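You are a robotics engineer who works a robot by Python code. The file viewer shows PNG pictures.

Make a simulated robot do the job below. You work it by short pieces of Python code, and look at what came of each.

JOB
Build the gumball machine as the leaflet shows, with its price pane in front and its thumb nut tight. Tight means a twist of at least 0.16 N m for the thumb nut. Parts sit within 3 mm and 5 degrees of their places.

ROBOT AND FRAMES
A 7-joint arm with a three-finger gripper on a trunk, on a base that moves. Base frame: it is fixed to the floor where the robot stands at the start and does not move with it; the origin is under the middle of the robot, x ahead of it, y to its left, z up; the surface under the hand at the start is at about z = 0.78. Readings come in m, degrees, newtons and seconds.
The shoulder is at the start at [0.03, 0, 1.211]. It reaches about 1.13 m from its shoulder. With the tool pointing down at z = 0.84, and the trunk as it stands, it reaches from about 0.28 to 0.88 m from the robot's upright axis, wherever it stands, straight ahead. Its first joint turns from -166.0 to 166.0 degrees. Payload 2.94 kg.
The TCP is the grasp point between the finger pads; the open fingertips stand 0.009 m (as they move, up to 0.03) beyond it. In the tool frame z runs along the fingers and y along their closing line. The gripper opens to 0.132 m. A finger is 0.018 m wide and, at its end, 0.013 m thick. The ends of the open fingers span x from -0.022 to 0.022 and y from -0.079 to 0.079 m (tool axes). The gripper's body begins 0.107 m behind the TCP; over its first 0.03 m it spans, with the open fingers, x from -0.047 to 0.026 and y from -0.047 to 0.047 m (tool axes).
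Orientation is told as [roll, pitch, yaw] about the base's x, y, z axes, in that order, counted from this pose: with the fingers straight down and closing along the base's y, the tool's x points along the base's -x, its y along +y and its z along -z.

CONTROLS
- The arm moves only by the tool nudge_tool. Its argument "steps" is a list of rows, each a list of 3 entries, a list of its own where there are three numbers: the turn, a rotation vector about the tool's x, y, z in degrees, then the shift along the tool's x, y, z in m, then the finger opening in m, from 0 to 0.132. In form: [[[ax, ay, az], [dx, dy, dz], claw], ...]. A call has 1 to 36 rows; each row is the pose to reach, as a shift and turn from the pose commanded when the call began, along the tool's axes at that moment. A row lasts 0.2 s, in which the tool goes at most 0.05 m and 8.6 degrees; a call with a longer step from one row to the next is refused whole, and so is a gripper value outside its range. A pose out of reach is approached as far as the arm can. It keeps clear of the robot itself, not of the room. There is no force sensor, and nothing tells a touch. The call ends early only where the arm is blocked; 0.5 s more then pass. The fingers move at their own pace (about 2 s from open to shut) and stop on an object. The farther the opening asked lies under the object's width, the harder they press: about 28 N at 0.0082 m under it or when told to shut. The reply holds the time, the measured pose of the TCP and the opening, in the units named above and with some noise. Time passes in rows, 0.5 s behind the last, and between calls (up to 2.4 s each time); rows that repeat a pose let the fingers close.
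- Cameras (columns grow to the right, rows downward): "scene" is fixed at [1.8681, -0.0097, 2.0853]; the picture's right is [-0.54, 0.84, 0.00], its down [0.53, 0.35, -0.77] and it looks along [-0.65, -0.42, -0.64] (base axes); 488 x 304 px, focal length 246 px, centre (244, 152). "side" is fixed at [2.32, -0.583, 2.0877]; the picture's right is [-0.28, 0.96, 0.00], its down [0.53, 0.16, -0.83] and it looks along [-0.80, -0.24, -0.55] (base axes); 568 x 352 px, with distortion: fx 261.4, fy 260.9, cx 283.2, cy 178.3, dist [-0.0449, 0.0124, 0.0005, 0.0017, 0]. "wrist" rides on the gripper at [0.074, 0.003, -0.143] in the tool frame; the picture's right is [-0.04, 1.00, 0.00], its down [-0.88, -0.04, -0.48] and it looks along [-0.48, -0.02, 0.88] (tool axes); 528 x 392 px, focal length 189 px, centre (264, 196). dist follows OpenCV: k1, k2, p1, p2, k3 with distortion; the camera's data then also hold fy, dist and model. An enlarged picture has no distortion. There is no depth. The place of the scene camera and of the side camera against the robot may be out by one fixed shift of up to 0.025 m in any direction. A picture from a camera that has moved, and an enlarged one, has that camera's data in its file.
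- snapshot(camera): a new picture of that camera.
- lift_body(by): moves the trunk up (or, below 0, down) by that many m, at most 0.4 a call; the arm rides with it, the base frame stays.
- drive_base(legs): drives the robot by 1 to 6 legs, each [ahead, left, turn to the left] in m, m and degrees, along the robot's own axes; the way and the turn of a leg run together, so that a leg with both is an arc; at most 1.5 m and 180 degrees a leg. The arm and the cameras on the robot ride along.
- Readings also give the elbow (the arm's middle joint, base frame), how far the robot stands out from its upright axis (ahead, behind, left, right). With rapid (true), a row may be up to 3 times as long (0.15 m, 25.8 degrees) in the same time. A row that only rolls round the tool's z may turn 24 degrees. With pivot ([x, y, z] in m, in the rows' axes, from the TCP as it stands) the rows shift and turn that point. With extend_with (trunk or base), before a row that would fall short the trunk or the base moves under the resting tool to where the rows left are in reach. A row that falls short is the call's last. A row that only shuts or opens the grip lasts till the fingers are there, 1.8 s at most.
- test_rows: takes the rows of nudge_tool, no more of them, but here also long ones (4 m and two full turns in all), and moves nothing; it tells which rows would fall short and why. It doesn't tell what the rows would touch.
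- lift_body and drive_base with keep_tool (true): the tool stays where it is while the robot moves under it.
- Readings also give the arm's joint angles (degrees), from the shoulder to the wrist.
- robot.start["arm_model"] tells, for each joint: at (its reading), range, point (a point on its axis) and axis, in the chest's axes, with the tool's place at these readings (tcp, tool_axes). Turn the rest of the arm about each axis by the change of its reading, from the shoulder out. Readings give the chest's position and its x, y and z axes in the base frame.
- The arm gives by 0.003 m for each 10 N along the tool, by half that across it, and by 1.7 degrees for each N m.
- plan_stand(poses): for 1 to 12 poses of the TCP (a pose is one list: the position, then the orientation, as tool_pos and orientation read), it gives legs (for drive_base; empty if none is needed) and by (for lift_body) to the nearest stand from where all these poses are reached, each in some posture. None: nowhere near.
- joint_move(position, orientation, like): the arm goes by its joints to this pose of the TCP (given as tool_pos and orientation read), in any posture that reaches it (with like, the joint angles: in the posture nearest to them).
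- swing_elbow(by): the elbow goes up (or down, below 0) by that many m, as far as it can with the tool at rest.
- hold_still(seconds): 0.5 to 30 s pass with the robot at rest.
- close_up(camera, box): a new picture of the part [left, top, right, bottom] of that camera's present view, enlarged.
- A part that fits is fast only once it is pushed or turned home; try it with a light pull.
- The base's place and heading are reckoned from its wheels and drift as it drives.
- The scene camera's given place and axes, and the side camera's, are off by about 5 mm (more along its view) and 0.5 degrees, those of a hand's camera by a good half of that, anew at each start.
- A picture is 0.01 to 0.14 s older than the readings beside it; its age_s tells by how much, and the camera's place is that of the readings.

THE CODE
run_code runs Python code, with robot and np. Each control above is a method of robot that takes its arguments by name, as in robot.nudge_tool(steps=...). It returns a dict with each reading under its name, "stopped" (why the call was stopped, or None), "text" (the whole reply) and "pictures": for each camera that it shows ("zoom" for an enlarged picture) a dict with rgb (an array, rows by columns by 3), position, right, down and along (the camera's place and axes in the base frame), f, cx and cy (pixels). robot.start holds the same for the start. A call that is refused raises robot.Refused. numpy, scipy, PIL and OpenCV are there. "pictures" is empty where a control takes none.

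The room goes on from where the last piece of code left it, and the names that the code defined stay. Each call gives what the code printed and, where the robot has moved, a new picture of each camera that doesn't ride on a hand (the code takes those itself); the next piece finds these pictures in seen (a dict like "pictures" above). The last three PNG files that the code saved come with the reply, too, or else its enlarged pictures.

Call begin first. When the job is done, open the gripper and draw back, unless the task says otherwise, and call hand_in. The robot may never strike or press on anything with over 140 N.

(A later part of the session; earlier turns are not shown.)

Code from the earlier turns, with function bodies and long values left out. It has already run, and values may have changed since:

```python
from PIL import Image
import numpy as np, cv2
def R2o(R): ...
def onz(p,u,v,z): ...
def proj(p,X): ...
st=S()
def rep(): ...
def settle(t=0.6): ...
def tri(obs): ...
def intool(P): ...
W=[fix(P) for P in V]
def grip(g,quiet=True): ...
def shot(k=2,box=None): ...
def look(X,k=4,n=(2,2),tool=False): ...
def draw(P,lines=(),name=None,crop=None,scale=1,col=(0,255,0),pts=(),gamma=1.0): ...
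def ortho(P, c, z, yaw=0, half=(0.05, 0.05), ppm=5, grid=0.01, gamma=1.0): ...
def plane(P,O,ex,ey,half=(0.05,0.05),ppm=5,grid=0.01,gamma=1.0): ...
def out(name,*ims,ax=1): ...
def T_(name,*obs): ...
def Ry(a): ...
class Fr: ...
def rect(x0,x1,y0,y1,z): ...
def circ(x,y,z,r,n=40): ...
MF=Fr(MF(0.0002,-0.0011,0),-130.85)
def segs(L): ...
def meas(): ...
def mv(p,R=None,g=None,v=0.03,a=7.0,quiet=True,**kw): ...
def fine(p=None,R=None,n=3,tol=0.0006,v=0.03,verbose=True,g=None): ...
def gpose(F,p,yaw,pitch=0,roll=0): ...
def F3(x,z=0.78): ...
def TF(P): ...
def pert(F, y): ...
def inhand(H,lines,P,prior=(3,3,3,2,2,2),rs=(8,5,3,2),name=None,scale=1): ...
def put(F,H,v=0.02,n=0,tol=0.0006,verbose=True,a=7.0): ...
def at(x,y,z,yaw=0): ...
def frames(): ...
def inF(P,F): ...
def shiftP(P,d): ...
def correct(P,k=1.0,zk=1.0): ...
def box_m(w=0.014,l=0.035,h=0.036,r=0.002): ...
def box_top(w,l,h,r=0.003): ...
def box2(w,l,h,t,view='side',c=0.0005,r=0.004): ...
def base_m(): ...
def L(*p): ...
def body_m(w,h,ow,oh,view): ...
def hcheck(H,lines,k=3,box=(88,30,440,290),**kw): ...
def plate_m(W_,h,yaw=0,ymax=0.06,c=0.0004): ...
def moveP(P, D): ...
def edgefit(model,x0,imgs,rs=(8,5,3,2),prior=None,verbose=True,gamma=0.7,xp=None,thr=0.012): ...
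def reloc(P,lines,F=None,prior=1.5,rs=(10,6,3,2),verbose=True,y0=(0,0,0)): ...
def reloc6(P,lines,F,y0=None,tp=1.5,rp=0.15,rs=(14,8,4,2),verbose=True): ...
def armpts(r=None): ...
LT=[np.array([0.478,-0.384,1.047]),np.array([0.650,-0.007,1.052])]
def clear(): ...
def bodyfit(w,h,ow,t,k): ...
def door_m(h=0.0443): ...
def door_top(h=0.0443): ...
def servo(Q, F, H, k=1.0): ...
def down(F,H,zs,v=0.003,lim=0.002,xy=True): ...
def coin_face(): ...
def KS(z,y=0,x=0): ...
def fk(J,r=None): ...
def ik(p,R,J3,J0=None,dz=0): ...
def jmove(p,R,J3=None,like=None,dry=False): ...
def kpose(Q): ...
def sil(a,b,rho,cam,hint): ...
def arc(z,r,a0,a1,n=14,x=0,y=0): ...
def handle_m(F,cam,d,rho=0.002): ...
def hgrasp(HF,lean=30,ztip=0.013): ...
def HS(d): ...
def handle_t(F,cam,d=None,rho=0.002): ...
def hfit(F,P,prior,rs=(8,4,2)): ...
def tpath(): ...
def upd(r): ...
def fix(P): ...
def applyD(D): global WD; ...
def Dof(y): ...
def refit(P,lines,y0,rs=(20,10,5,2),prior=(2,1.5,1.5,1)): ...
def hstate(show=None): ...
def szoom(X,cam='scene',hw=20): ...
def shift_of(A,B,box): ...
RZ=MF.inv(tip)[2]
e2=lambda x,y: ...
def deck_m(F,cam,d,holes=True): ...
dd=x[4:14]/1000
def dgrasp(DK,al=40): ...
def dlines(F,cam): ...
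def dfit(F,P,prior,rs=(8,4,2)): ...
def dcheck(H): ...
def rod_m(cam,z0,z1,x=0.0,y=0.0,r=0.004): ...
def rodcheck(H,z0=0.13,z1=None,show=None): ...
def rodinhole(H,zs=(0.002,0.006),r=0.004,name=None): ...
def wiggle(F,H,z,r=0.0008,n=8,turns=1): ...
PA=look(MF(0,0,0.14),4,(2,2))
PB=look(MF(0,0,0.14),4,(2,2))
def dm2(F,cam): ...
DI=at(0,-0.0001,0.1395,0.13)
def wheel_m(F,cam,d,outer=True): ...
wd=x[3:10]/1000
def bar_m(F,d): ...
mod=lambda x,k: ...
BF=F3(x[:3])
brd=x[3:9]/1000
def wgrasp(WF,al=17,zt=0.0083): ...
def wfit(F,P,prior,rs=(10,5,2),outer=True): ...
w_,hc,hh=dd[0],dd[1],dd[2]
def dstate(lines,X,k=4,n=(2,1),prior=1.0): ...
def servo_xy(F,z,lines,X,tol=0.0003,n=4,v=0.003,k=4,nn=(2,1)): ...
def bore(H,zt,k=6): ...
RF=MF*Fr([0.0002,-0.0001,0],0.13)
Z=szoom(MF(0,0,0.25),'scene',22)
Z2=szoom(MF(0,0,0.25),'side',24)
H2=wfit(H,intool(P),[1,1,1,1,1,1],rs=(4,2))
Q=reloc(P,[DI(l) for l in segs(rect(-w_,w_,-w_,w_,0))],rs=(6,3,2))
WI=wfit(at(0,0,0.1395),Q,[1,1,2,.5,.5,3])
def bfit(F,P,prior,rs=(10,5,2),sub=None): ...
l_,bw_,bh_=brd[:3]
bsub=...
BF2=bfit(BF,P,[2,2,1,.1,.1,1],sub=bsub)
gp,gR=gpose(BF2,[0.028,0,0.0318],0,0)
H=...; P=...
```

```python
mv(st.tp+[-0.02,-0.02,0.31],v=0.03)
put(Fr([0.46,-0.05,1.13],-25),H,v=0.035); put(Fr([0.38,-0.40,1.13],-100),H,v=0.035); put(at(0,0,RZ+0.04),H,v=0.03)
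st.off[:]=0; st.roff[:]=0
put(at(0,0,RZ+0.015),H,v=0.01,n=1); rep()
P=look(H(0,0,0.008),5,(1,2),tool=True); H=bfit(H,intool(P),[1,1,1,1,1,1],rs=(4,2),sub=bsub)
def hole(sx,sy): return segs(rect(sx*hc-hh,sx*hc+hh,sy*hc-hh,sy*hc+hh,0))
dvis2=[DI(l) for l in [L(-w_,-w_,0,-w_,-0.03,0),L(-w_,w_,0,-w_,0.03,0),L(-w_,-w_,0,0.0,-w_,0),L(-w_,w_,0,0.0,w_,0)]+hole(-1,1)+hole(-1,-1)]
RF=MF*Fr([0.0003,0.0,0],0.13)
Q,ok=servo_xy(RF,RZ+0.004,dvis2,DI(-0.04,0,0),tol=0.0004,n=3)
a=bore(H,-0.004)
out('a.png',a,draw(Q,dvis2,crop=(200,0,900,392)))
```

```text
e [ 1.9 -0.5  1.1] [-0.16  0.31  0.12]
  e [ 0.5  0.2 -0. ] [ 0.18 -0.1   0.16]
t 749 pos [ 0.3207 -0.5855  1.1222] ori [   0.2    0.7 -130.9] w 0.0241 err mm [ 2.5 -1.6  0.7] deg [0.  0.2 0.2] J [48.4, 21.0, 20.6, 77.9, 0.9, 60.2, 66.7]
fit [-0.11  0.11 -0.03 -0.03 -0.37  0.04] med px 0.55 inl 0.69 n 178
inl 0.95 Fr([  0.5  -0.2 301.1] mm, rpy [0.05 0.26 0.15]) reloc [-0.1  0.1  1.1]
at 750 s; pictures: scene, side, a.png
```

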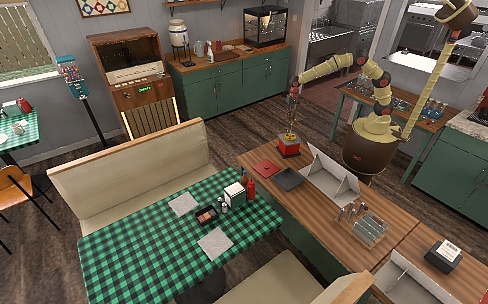

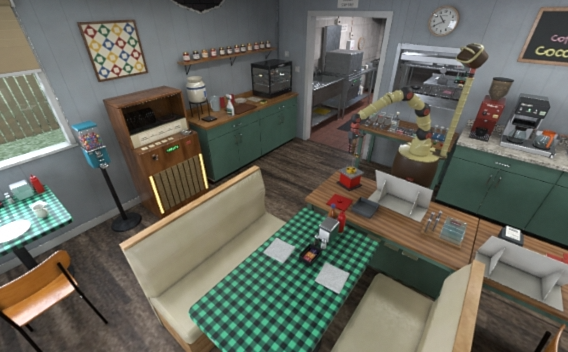

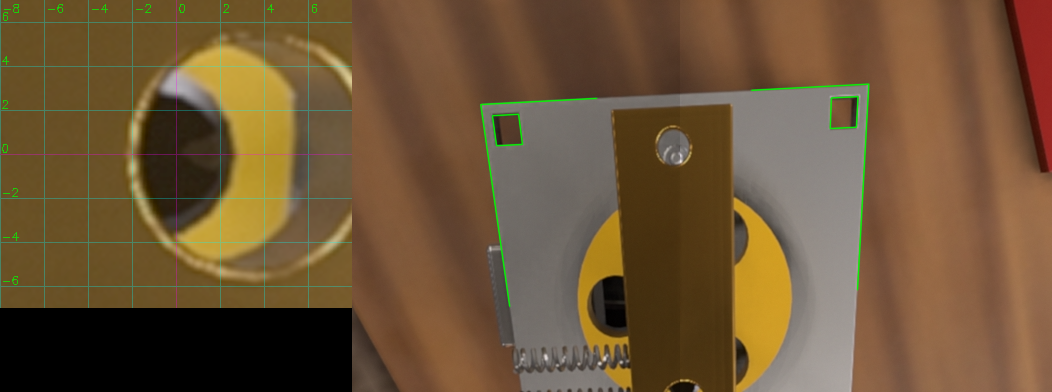

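```python
st.off=st.off+MF.R@[-0.0006,0,0]
ok=down(RF,H,[RZ-0.001,RZ-0.005,RZ-0.009],v=0.002,lim=0.0028,xy=False)
Q,kk=dstate(dvis2,DI(-0.04,0,0)); a=bore(H,RZ-kk.p[2]); out('a.png',a)
```

```text
z 0.2945 err [-1.2  1.1 -1.2] [ 0.2 -0.3  0. ] w 0.0241
z 0.2905 err [-0.2  0.5 -0.9] [ 0.3 -0.3  0. ] w 0.0241
z 0.2865 err [-0.  -0.2 -1.4] [ 0.3 -0.3  0.1] w 0.0241
inl 0.97 Fr([  0.6   0.7 286.9] mm, rpy [0.04 0.42 0.23]) reloc [0.5 0.9 1.6]
at 753 s; pictures: scene, side, a.png
```

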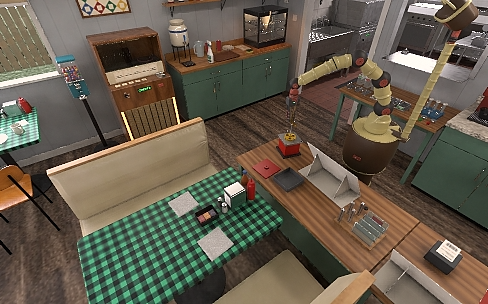

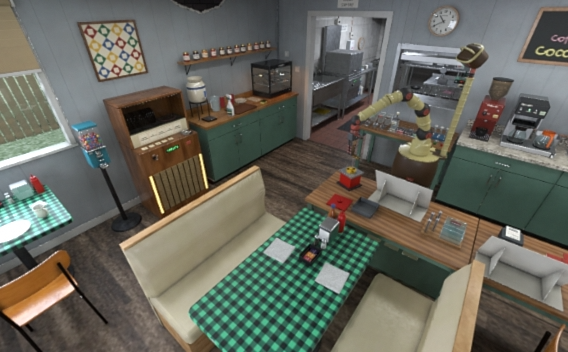

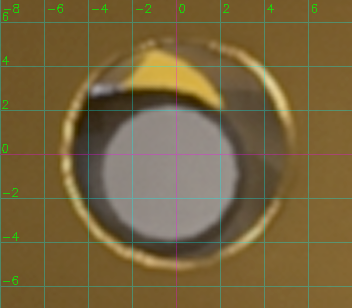

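```python
RF=MF*Fr([0.0002,-0.0001,0],0.13)
servo(Q,RF,H,0.7)
Q,ok=servo_xy(RF,0.276,dvis2,DI(-0.04,0,0),tol=0.0004,n=3)
ok=down(RF,H,[0.272,0.269,0.266],v=0.0015,lim=0.0015,xy=False)
if ok:
    ok=down(RF,H,[0.25,0.23,0.21,0.195],v=0.004,lim=0.0028)
    Q,ok=servo_xy(RF,0.185,dvis2,DI(-0.04,0,0),tol=0.0004,n=2,k=3)
    P=look(H(-0.052,0,0),6,(1,1),tool=True); H=bfit(H,intool(look(H(0,0,0.008),5,(1,2),tool=True)),[1,1,1,1,1,1],rs=(4,2),sub=bsub[:3]+bsub[4:5])
    out('a.png',plane(intool(P),H(-brd[3],0,-0.004),H.R[:,0],H.R[:,1],(0.007,0.007),24,0.002,gamma=0.7),draw(Q,dvis2,crop=(150,0,900,392)))
```

```text
inl 0.95 Fr([ -0.5  -0.1 275.7] mm, rpy [0.04 0.33 0.14]) reloc [-0.2  0.3  1.8]
inl 0.93 Fr([ -0.5  -0.1 276. ] mm, rpy [0.05 0.33 0.14]) reloc [-0.2  0.3  1.8]
inl 0.97 Fr([  0.6  -0.5 276.8] mm, rpy [-0.15 -0.13  0.16]) reloc [0.3 0.3 1.4]
z 0.2720 err [-0.2  0.5 -0.8] [0.  0.2 0. ] w 0.0241
z 0.2690 err [-0.2 -0.8 -1.4] [0.  0.3 0. ] w 0.0241
z 0.2660 err [-0.2 -0.7 -1.3] [-0.   0.2  0. ] w 0.0241
z 0.2500 err [ 0.3 -1.4 -0.2] [0.1 0.2 0. ] w 0.0241
z 0.2300 err [ 0.9 -0.4 -0. ] [-0.   0.2  0. ] w 0.0241
z 0.2100 err [-0.8  0.4 -1.3] [0.1 0.3 0.1] w 0.0241
z 0.1950 err [-0.1 -0.4 -0.6] [0.1 0.3 0.1] w 0.0241
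inl 0.93 Fr([  0.2   0.6 185.2] mm, rpy [-0.3  -0.15  0.13]) reloc [-0.1  0.9  0.6]
inl 0.95 Fr([  0.1   0.  184.8] mm, rpy [ 0.2  -0.26  0.19]) reloc [-0.6  0.7  0.8]
fit [-0.06 -0.31 -1.05  0.1  -0.53 -0.42] med px 0.33 inl 0.90 n 124
at 764 s; pictures: scene, side, a.png
```

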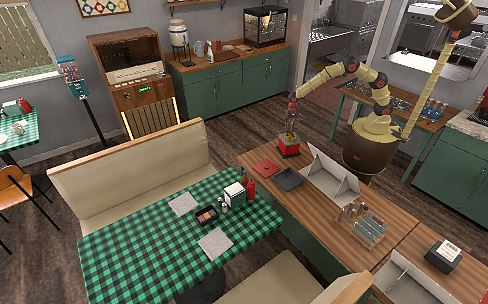

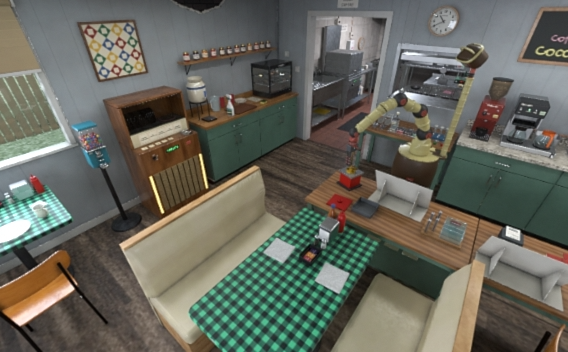

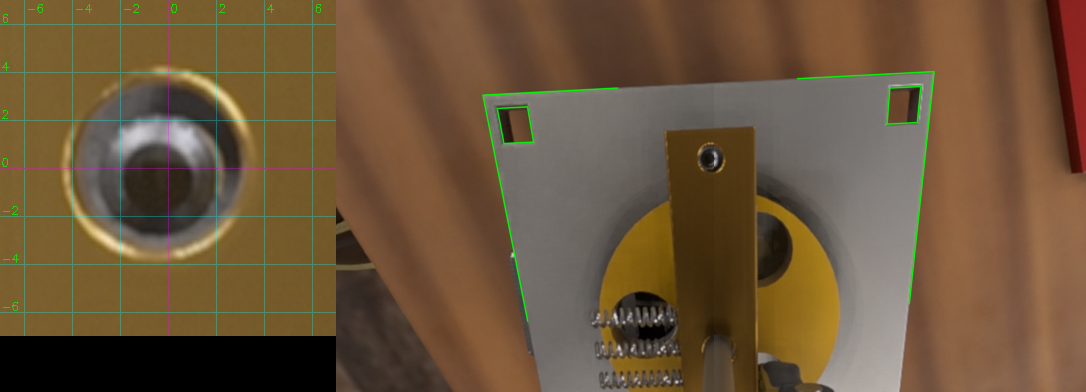

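```python
H=H*Fr([0,0,0.0006],Ry(0.4))
st.off=st.off+MF.R@[0,-0.0002,0]
ok=down(RF,H,[0.181,0.177,0.173,0.169,0.1665,0.165],v=0.002,lim=0.0015,xy=False)
Q,kk=dstate(dvis2,DI(-0.04,0,0),3)
if kk.p[2]<0.170:
    grip(0.038); mv(st.tp+[0,0,0.10],v=0.012); mv(st.tp+[0,0,0.05],v=0.02)
Z=szoom(MF(0,0,0.17),'scene',20); Z2=szoom(MF(0,0,0.17),'side',24)
out('a.png',draw(Z,scale=1.3),draw(Z2,scale=1.1))
```

```text
z 0.1810 err [ 0.4 -0.7 -0. ] [-0.4  0.1 -0.4] w 0.0241
z 0.1770 err [ 1.4 -0.4 -1.4] [-0.  -0.1  0.1] w 0.0241
z 0.1730 err [ 0.9 -0.5  0. ] [-0.2 -0.2  0.1] w 0.0241
z 0.1690 err [ 0.9 -1.2 -0.5] [-0.2 -0.2  0.1] w 0.0241
z 0.1665 err [ 0.4 -0.6  2.2] [-0.3 -0.1 -0. ] w 0.0241
inl 0.92 Fr([  0.3  -0.7 169.1] mm, rpy [ 0.26 -0.16  0.12]) reloc [-0.3 -0.2  0.5]
at 772 s; pictures: scene, side, a.png
```

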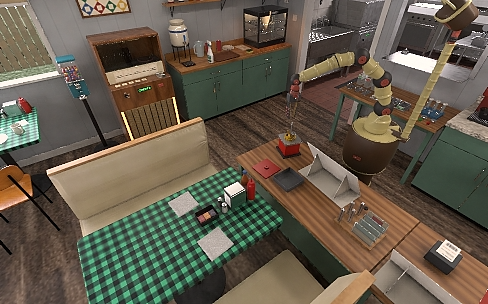

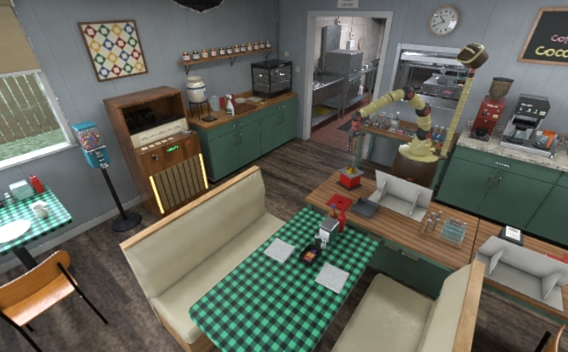

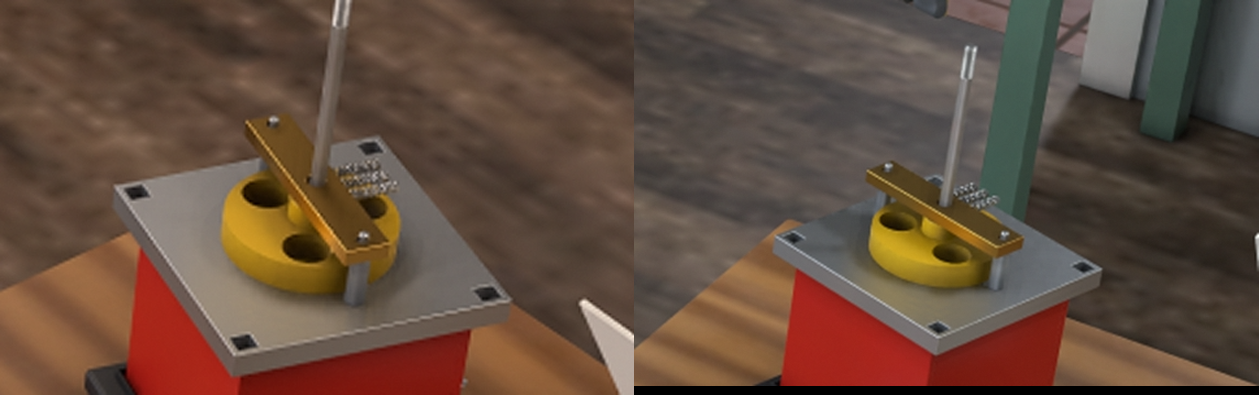

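```python
ims=[]
for P_ in (PA,PB):
    Q=reloc(P_,deck_m(DI,P_['position'],dd),rs=(4,2),verbose=False)
    for s in (-1,1):
        u,v=proj(Q,DI(s*dd[3],0,0.029)); ims.append(draw(Q,[(DI(circ(s*dd[3],0,0.027,0.005)),(255,0,0)),(DI(circ(s*dd[3],0,0.0293,0.005)),(0,255,0))],crop=(u-25,v-35,u+25,v+35),scale=5))
out('a.png',*ims)
```

```text
at 772 s; pictures: a.png
```

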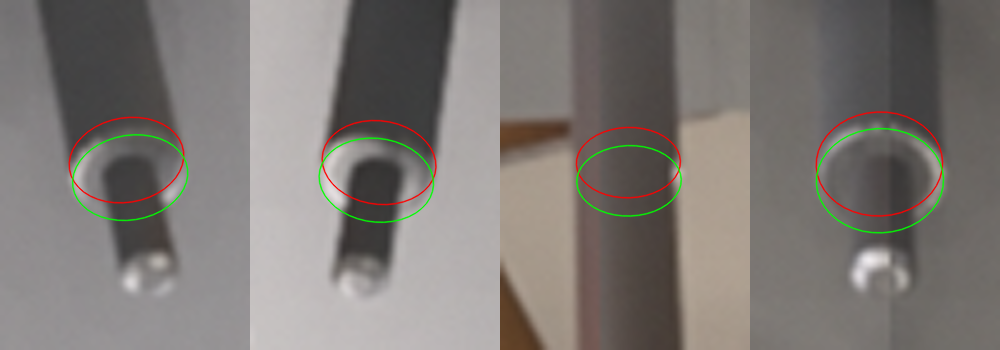

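```python
pt=[tri([(W[1],a),(W[2],b)]) for a,b in [((624,487),(509,434)),((591,513),(478,472)),((620,537),(514,503)),((590,558),(483,537))]]; print(pt)
st.off[:]=0; st.roff[:]=0
mv([0.45,-0.40,1.17],[0,0,-70],v=0.035,g=0.10); mv([0.70,0.05,1.16],[0,0,-25],v=0.04); mv([0.78,0.08,1.12],[0,0,-25],v=0.03); mv([0.80,0.085,1.0],v=0.025); settle(); rep(); clear()
pc=np.mean([p[0] for p in pt],0)
TA=look(pc+[0.02,0.04,-0.04],4,(2,2)); draw(TA,name='a.png')
mv([0.80,0.10,1.0],[0,0,-115],v=0.025); settle(); rep()
TB=look(pc+[0.02,0.04,-0.04],4,(2,2)); draw(TB,name='b.png')
```

```text
[(array([0.699 , 0.0809, 0.9085]), [0.0, 0.0]), (array([0.7285, 0.0265, 0.9032]), [0.3, 0.4]), (array([0.7772, 0.0484, 0.9125]), [0.4, 0.5]), (array([ 0.8061, -0.0061,  0.9081]), [0.4, 0.5])]
t 783 pos [0.8007 0.0836 0.9998] ori [ -0.1   0.1 -25.1] w 0.1003 err mm [ 0.7 -1.4 -0.2] deg [-0.   0.1 -0.1] J [-22.0, 47.2, 16.4, 53.7, 0.0, 62.3, 31.8]
arm axis clearance: rod 0.647 leaflet 0.232 elbow [0.418 0.044 1.425] wrist [0.801 0.088 1.27 ] chest z 1.2121
t 786 pos [0.8008 0.099  0.9991] ori [  -0.5   -0.2 -114.7] w 0.1003 err mm [ 0.8 -1.  -0.9] deg [0.  0.5 0.3] J [-23.0, 47.9, 16.1, 53.0, 0.1, 63.0, 122.5]
at 786 s; pictures: scene, side, a.png, b.png
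```

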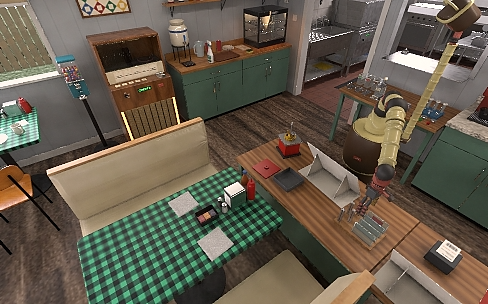

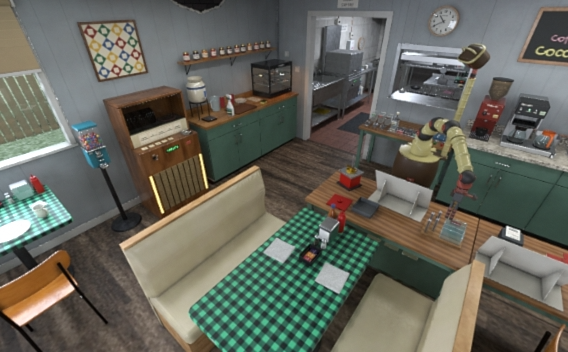

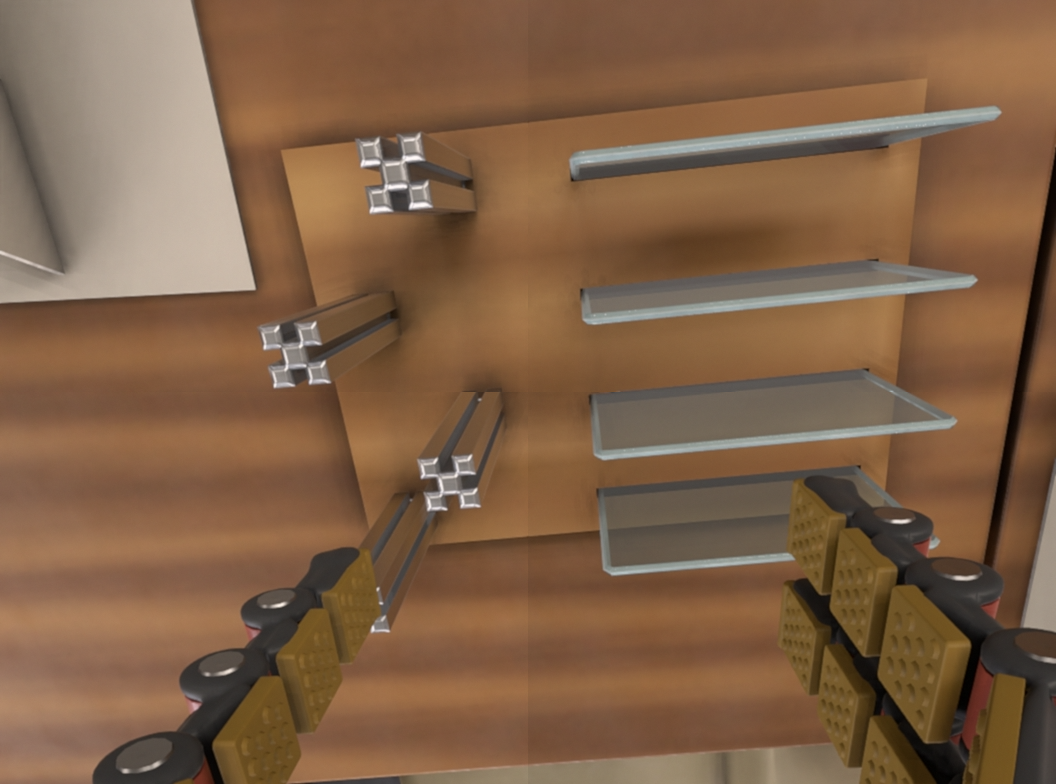

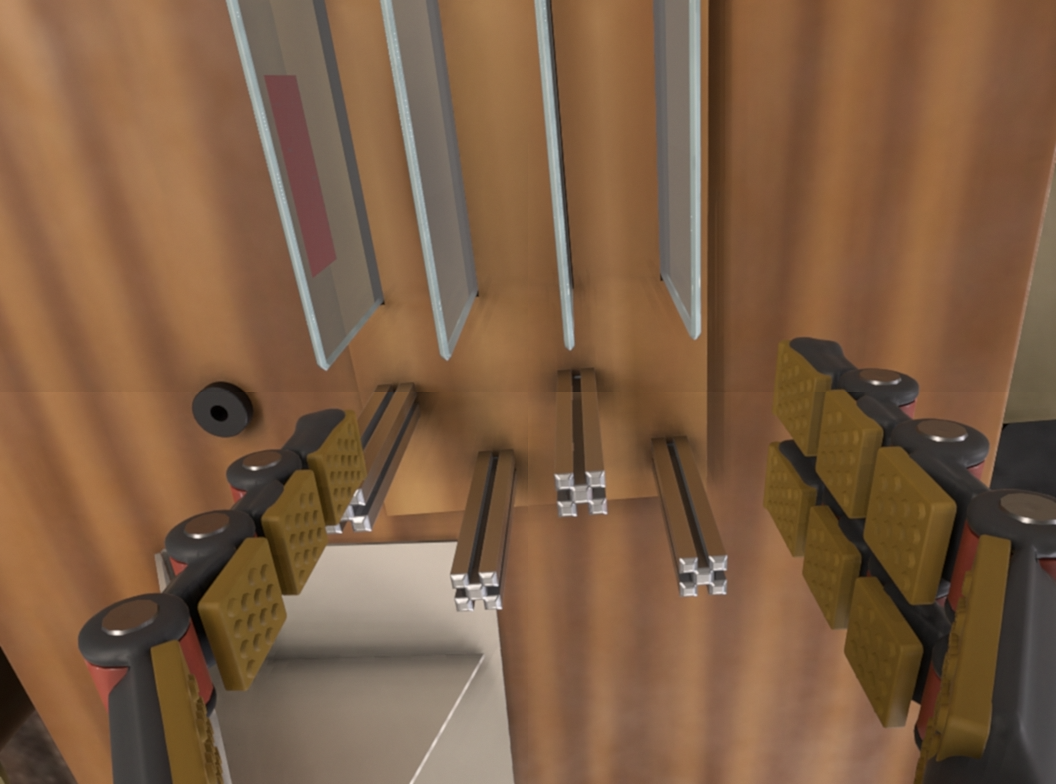

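```python
import os
draw(TA,name='a.png',gamma=0.8); draw(TB,name='b.png',gamma=0.8)
p1=T_('p1',TA,(395,172),TB,(348,513))
p2=T_('p2',TA,(294,356),TB,(477,591))
p3=T_('p3',TA,(449,483),TB,(581,494))
for a in [(574,158),(586,320),(597,455),(607,572)]:
    for b in [(324,366),(446,357),(570,348),(696,337)]:
        X,e=tri([(TA,np.array(a,float)),(TB,np.array(b,float))])
        if max(e)<8: print(a,b,X.round(4),e)
```

```text
p1 [699.1  78.5 906.5] [3.7, 2.6]
p2 [724.9  25.1 907.3] [0.8, 0.6]
p3 [780.9  45.9 907.6] [0.5, 0.5]
(574, 158) (324, 366) [0.7175 0.1256 0.8891] [1.8, 1.4]
(586, 320) (446, 357) [0.7587 0.1085 0.8895] [1.8, 1.6]
(597, 455) (570, 348) [0.7997 0.0917 0.8897] [0.8, 0.8]
(607, 572) (696, 337) [0.841  0.0751 0.89  ] [1.0, 1.1]
at 786 s; pictures: a.png, b.png
```

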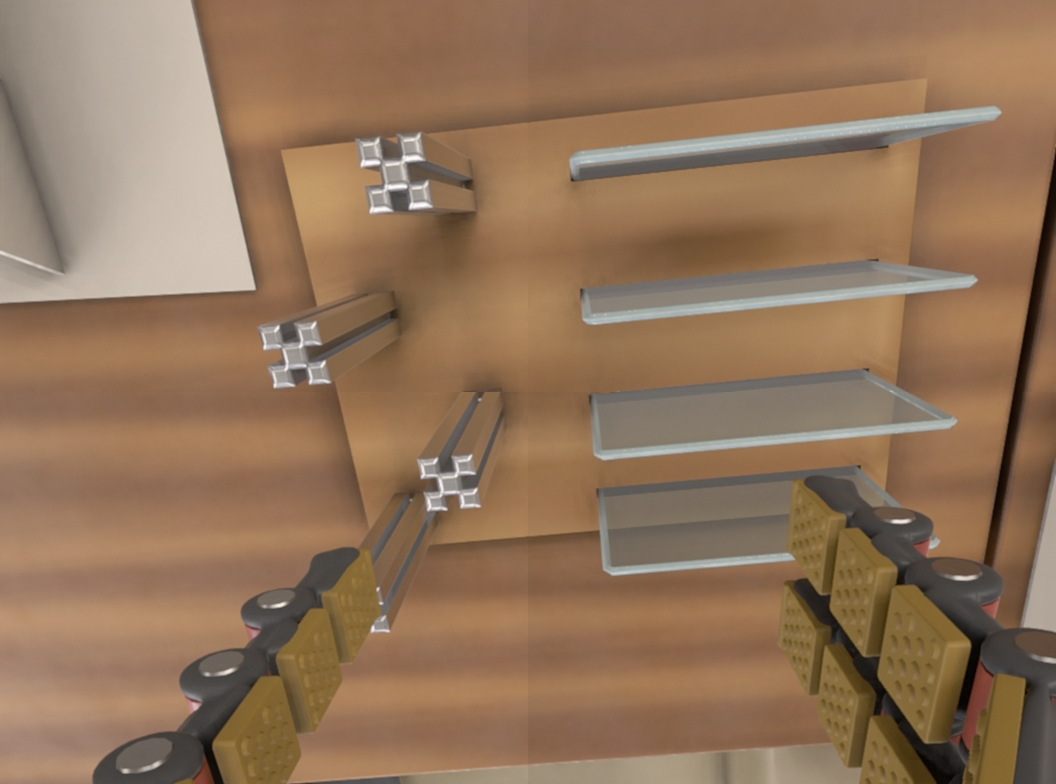

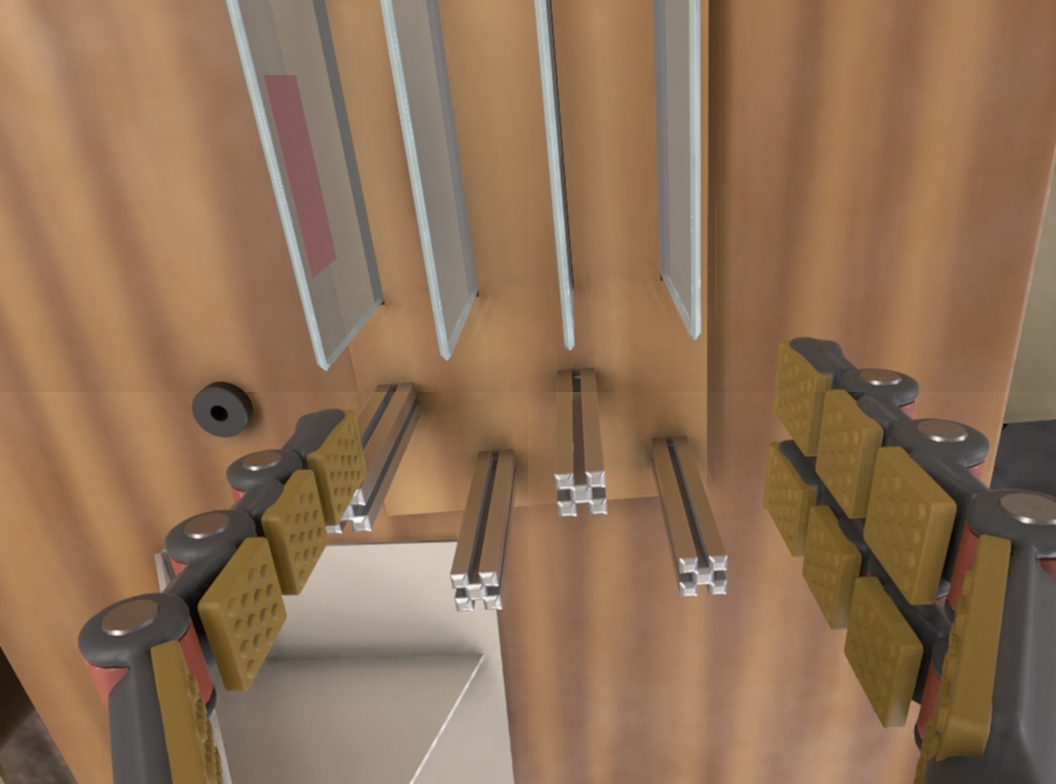

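```python
ims=[]
for P,c in ((TA,p1),(TA,p2),(TA,p3),(TB,p2),(TB,p3)):
    ims.append(ortho(P,c,0.9073,-22.2,(0.013,0.013),11,0.005))
out('a.png',*ims)
p4=onz(TB,703,575,0.9073); print(p4)
KF=Fr([p2[0],p2[1],0.78],-22.2)
for p in (p1,p2,p3,p4): print((KF.inv(p)*1000).round(1))
# rack top height
c1=T_('slot1',TA,(571,181),TB,(383,303)); c2=T_('slot2',TA,(581,290),TB,(478,292))
print(KF.inv(c1),KF.inv(c2))
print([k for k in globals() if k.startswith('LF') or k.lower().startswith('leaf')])
print(os.listdir('pics')[:50])
```

```text
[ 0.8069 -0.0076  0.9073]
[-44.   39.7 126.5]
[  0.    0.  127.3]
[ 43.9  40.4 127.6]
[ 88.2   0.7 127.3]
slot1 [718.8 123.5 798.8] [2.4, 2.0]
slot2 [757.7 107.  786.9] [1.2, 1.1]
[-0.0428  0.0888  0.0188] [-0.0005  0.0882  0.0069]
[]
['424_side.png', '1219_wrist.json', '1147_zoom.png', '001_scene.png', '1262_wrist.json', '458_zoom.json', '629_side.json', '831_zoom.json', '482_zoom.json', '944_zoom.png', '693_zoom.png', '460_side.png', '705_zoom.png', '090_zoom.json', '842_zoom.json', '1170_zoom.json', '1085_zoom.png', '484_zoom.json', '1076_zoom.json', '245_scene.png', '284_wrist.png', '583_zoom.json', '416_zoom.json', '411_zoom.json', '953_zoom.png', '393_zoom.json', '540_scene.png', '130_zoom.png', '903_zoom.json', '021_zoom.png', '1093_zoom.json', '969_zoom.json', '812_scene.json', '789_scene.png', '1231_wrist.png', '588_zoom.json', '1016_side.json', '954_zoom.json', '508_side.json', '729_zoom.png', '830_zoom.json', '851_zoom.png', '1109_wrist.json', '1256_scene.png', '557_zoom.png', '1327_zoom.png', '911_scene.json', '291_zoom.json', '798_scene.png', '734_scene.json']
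at 786 s; pictures: a.png
```

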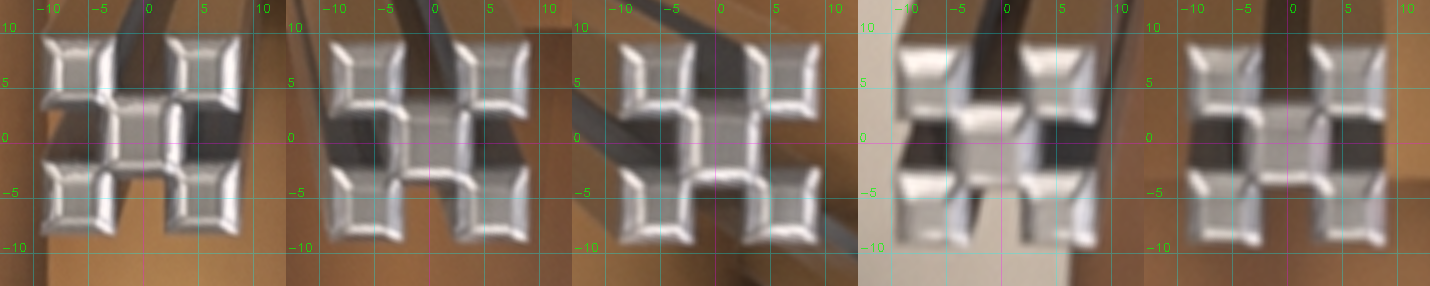

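```python
names=[k for k,v in globals().items() if isinstance(v,dict) and 'rgb' in v]
for k in names:
    v=globals()[k]; print(k,np.asarray(v['rgb']).shape,np.round(v['position'],2),np.round(v['along'],2),round(v['f']))
print(LT)
```

```text
z (304, 488, 3) [ 1.87 -0.01  2.09] [-0.65 -0.42 -0.64] 3003
z1 (304, 488, 3) [ 1.87 -0.01  2.09] [-0.65 -0.42 -0.64] 936
z2 (304, 488, 3) [ 1.87 -0.01  2.09] [-0.65 -0.42 -0.64] 1497
z3 (304, 488, 3) [ 1.87 -0.01  2.09] [-0.65 -0.42 -0.64] 1361
w (392, 528, 3) [ 0.19 -0.41  1.06] [ 0.36 -0.32 -0.88] 189
P (784, 1056, 3) [0.84 0.17 1.15] [-0.22 -0.42 -0.88] 757
B1 (784, 1056, 3) [ 0.18 -0.41  1.07] [ 0.35 -0.32 -0.88] 757
C1 (784, 1056, 3) [ 0.18 -0.41  1.07] [ 0.35 -0.32 -0.88] 757
C2 (784, 1056, 3) [ 0.1  -0.62  1.07] [ 0.42 -0.22 -0.88] 757
B2 (784, 1056, 3) [ 0.15 -0.76  1.07] [ 0.32  0.35 -0.88] 757
C3 (392, 528, 3) [ 0.11 -0.67  1.  ] [ 0.43  0.67 -0.6 ] 1135
Q (784, 1056, 3) [ 0.19 -0.73  1.19] [ 0.42  0.45 -0.79] 757
R1 (784, 1056, 3) [0.49 0.34 1.14] [ 0.42 -0.22 -0.88] 568
R2 (784, 1056, 3) [0.63 0.4  1.17] [-0.22 -0.42 -0.88] 568
BF1 (784, 1056, 3) [ 0.19 -0.43  1.03] [ 0.63 -0.56 -0.54] 757
D1 (392, 528, 3) [ 0.38 -0.71  1.05] [ 0.42 -0.22 -0.88] 1135
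D2 (392, 528, 3) [ 0.47 -0.64  1.08] [-0.1  -0.46 -0.88] 1135
Q1 (784, 1056, 3) [ 0.19 -0.43  1.03] [ 0.63 -0.56 -0.54] 757
Q2 (784, 1056, 3) [ 0.12 -0.69  1.17] [ 0.35  0.32 -0.88] 757
Qs (784, 1056, 3) [-0.   -0.19  0.29] [ 0.02  0.61 -0.79] 1134
K1 (392, 528, 3) [ 0.65 -0.23  1.08] [ 0.42 -0.22 -0.88] 1135
K1w (784, 1056, 3) [ 0.65 -0.23  1.08] [ 0.42 -0.22 -0.88] 378
K2 (392, 528, 3) [ 0.76 -0.2   1.1 ] [-0.21 -0.42 -0.88] 1135
E2 (784, 1056, 3) [ 0.79 -0.07  1.12] [-0.21 -0.42 -0.88] 757
H1 (392, 528, 3) [0.35 0.05 1.05] [ 0.42 -0.22 -0.88] 1135
H2_ (392, 528, 3) [0.4  0.19 1.01] [ 0.06 -0.47 -0.88] 1135
P0 (392, 528, 3) [0.42 0.05 0.99] [ 0.02 -0.03 -1.  ] 1134
P1 (392, 528, 3) [0.42 0.05 1.03] [ 0.02 -0.03 -1.  ] 1135
Z0 (304, 488, 3) [ 1.87 -0.01  2.09] [-0.65 -0.42 -0.64] 3003
Z (304, 488, 3) [ 1.87 -0.01  2.09] [-0.65 -0.42 -0.64] 3003
RA (392, 528, 3) [ 0.19 -0.43  1.2 ] [ 0.69 -0.62 -0.37] 1135
RAw (784, 528, 3) [ 0.19 -0.43  1.2 ] [ 0.69 -0.62 -0.37] 757
RB_ (392, 528, 3) [ 0.22 -0.7   1.22] [ 0.57  0.63 -0.53] 1134
RBw (784, 528, 3) [ 0.22 -0.7   1.22] [ 0.57  0.63 -0.53] 757
E3 (392, 1056, 3) [ 0.69 -0.29  1.03] [ 0.35  0.71 -0.6 ] 568
Qd (392, 1056, 3) [-0.   -0.18  0.23] [ 0.02  0.8  -0.6 ] 568
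Z2 (351, 568, 3) [ 2.32 -0.58  2.09] [-0.8  -0.24 -0.55] 3073
PA (784, 1056, 3) [ 0.17 -0.41  1.19] [ 0.45 -0.42 -0.79] 757
PB (784, 1056, 3) [ 0.19 -0.73  1.19] [ 0.42  0.45 -0.79] 757
P_ (784, 1056, 3) [ 0.19 -0.73  1.19] [ 0.42  0.45 -0.79] 757
WA (392, 528, 3) [0.42 0.23 1.08] [ 0.42 -0.22 -0.88] 1135
BA (392, 1056, 3) [0.42 0.23 1.08] [ 0.42 -0.22 -0.88] 1134
WB (392, 528, 3) [0.54 0.37 1.07] [-0.1  -0.46 -0.88] 1135
BB (784, 528, 3) [0.54 0.37 1.07] [-0.1  -0.46 -0.88] 1134
P6 (392, 528, 3) [ 0.32 -0.58  1.28] [ 0.14  0.12 -0.98] 1135
Qh (392, 528, 3) [ 0.08  0.   -0.15] [-0.47 -0.02  0.88] 1135
TA (784, 1056, 3) [0.73 0.12 1.15] [ 0.42 -0.22 -0.88] 757
TB (784, 1056, 3) [0.84 0.17 1.15] [-0.22 -0.42 -0.88] 757
[array([ 0.478, -0.384,  1.047]), array([ 0.65 , -0.007,  1.052])]
at 786 s; pictures: none, as the robot has not moved
```

```python
fs=sorted([f for f in os.listdir('pics') if f.endswith('zoom.png')],key=lambda s:int(s.split('_')[0]))
th=[]
for f in fs[:60]:
    a=cv2.resize(np.array(Image.open('pics/'+f).convert('RGB')),(150,112)); cv2.putText(a,f.split('_')[0],(2,14),0,0.5,(0,255,0),1); th.append(a)
Image.fromarray(np.vstack([np.hstack(th[i*10:i*10+10]) for i in range(6)])).save('a.png')
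```

```text
at 786 s; pictures: a.png
```

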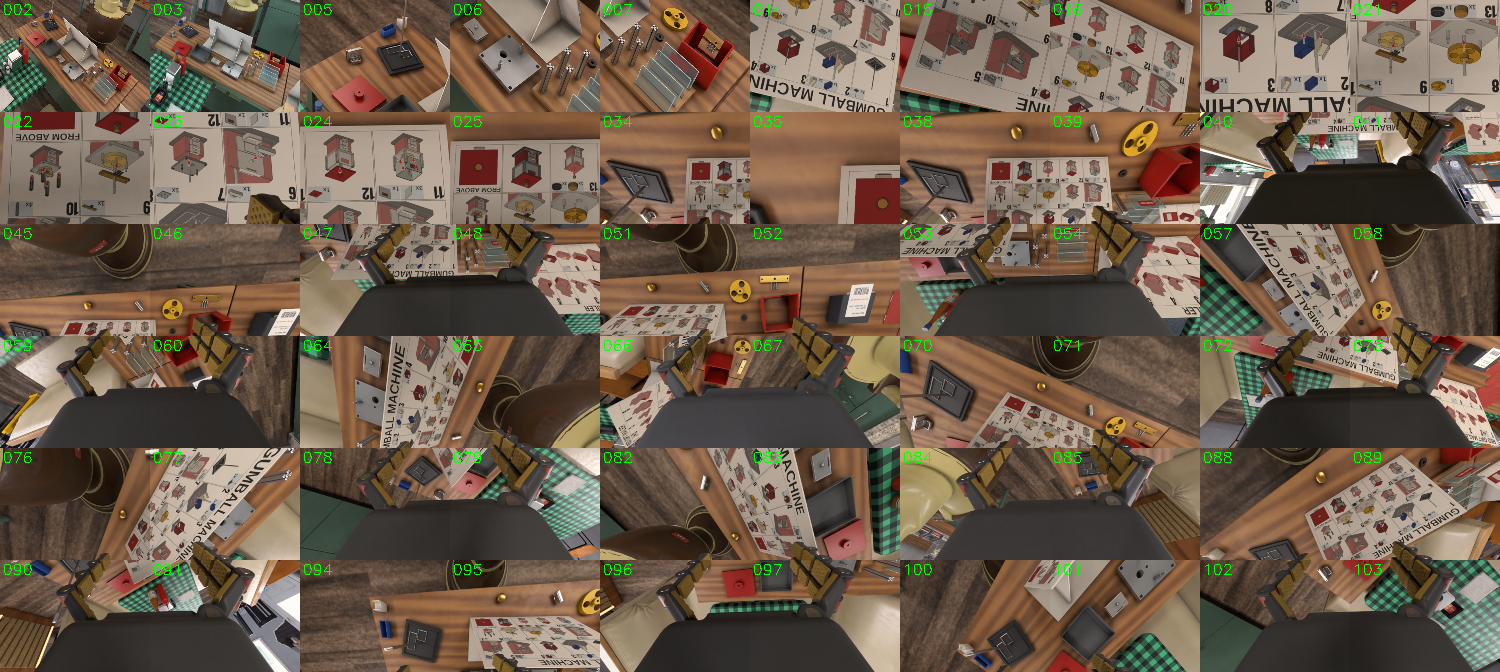

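```python
for n,f in zip('abc',['022','024','025']):
    a=np.array(Image.open('pics/%s_zoom.png'%f).convert('RGB'))[::-1,::-1]
    a=cv2.resize(a,None,fx=2.5,fy=2.5,interpolation=cv2.INTER_CUBIC); a=(255*(a/255.)**0.75).astype(np.uint8); Image.fromarray(a).save(n+'.png')
```

```text
at 786 s; pictures: a.png, b.png, c.png
```

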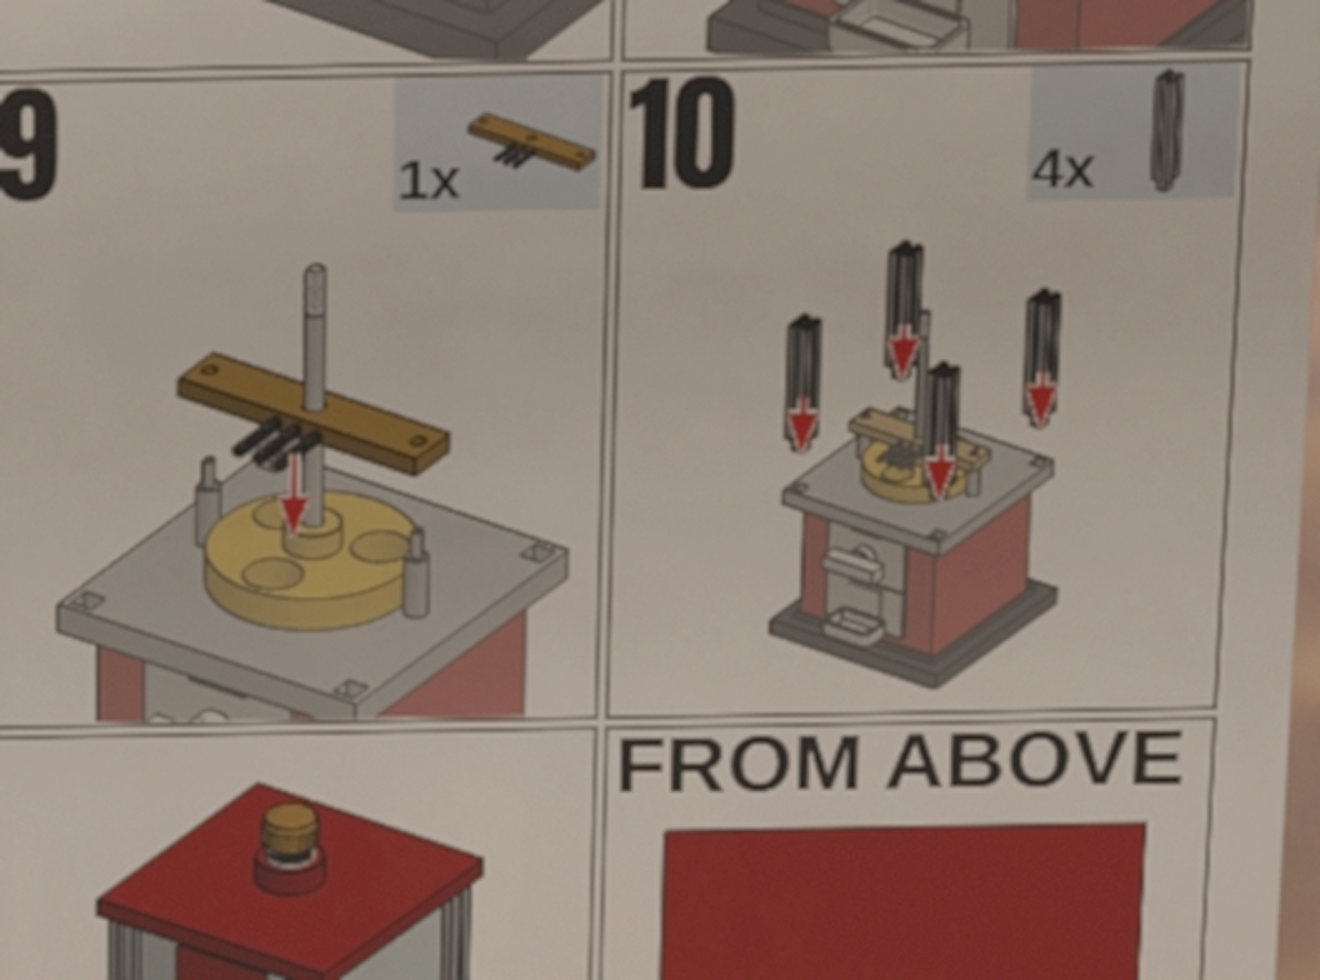

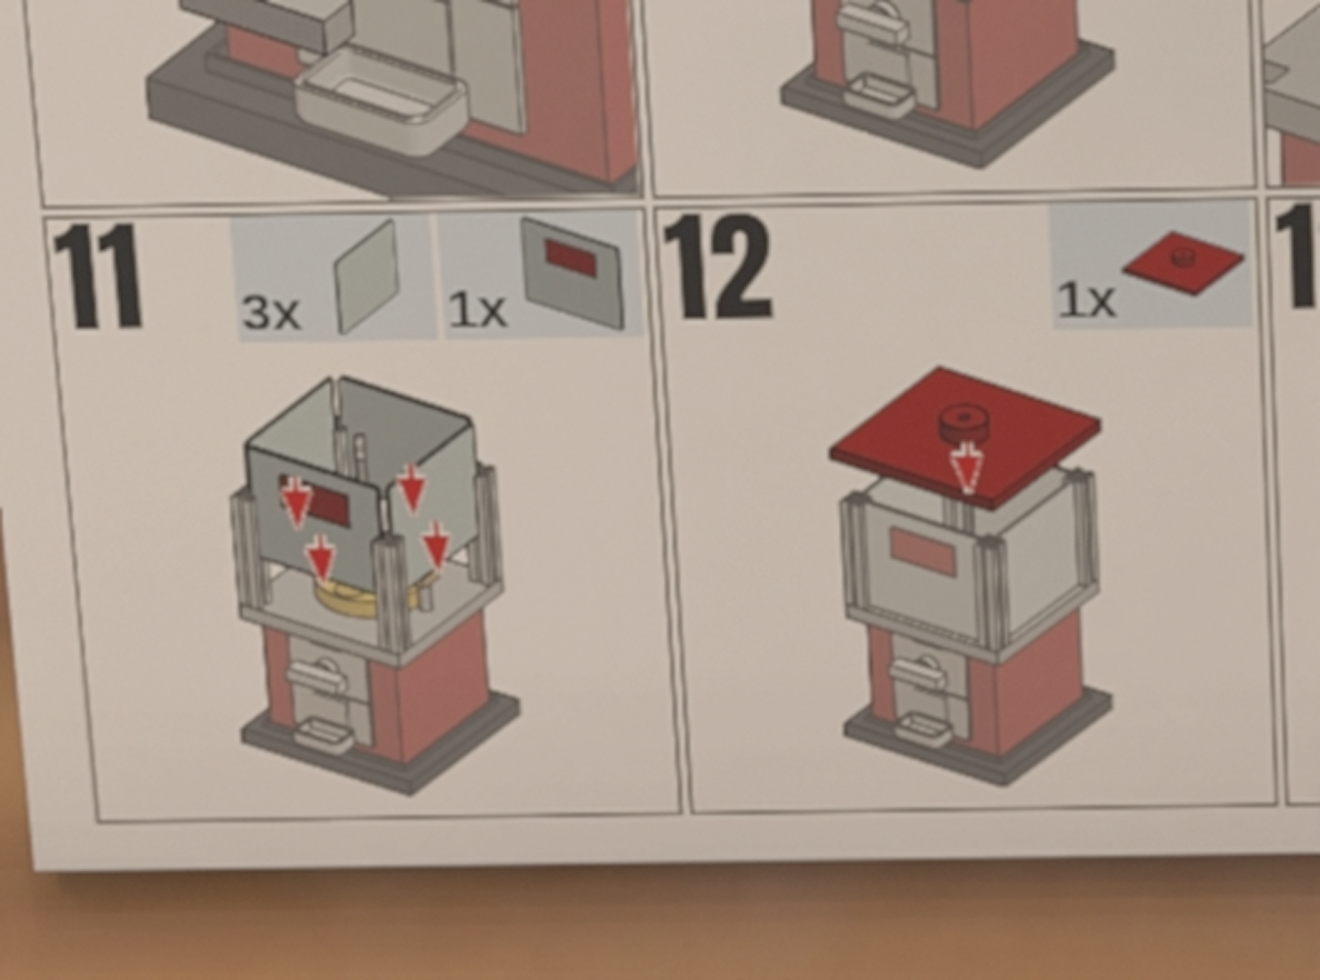

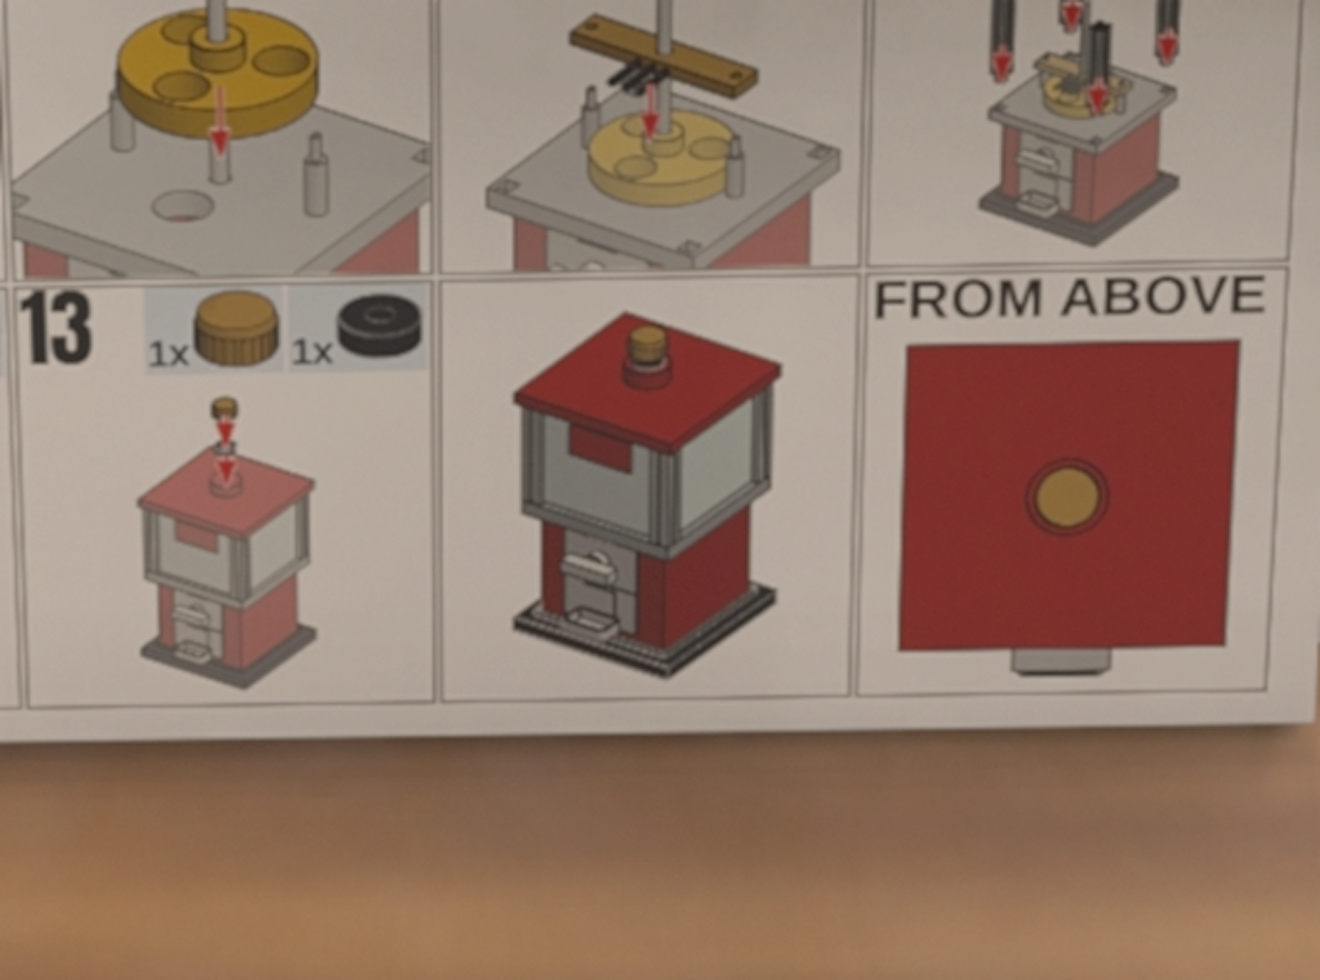

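```python
ZT=0.9073
PK=[KF(0.088,0.0005,0),KF(0.044,0.0403,0),KF(0,0.0003,0),KF(-0.044,0.040,0)]
def overpost(c,dz=0.04):
    fine([c[0],c[1],ZT+dz],[0,0,-112.2],n=1,g=0.042); grip(0.042)
    P=look([c[0],c[1],ZT-0.02],6,(1,2)); return P
P=overpost(PK[0]); rep(); clear()
out('a.png',draw(P,gamma=0.8),ortho(P,PK[0],ZT,-22.2,(0.015,0.015),14,0.005))
print(P['Tp'],R2o(P['TR']))
```

```text
e [ 1.7 -1.5  0.2] [-0.08  0.34  0.05]
  e [-1.5  0.7 -0.2] [ 0.19  0.12 -0.04]
t 792 pos [ 0.8047 -0.0077  0.9467] ori [  -0.1    0.  -112.4] w 0.0418 err mm [-0.2 -1.5 -0.4] deg [-0.   0.4 -0.1] J [-15.1, 49.9, 18.2, 53.4, 0.2, 58.1, 112.0]
arm axis clearance: rod 0.634 leaflet 0.180 elbow [ 0.431 -0.004  1.4  ] wrist [ 0.803 -0.006  1.217] chest z 1.2121
[ 0.8051 -0.007   0.9471] [  -0.1844    0.1296 -112.2357]
at 792 s; pictures: scene, side, a.png
```

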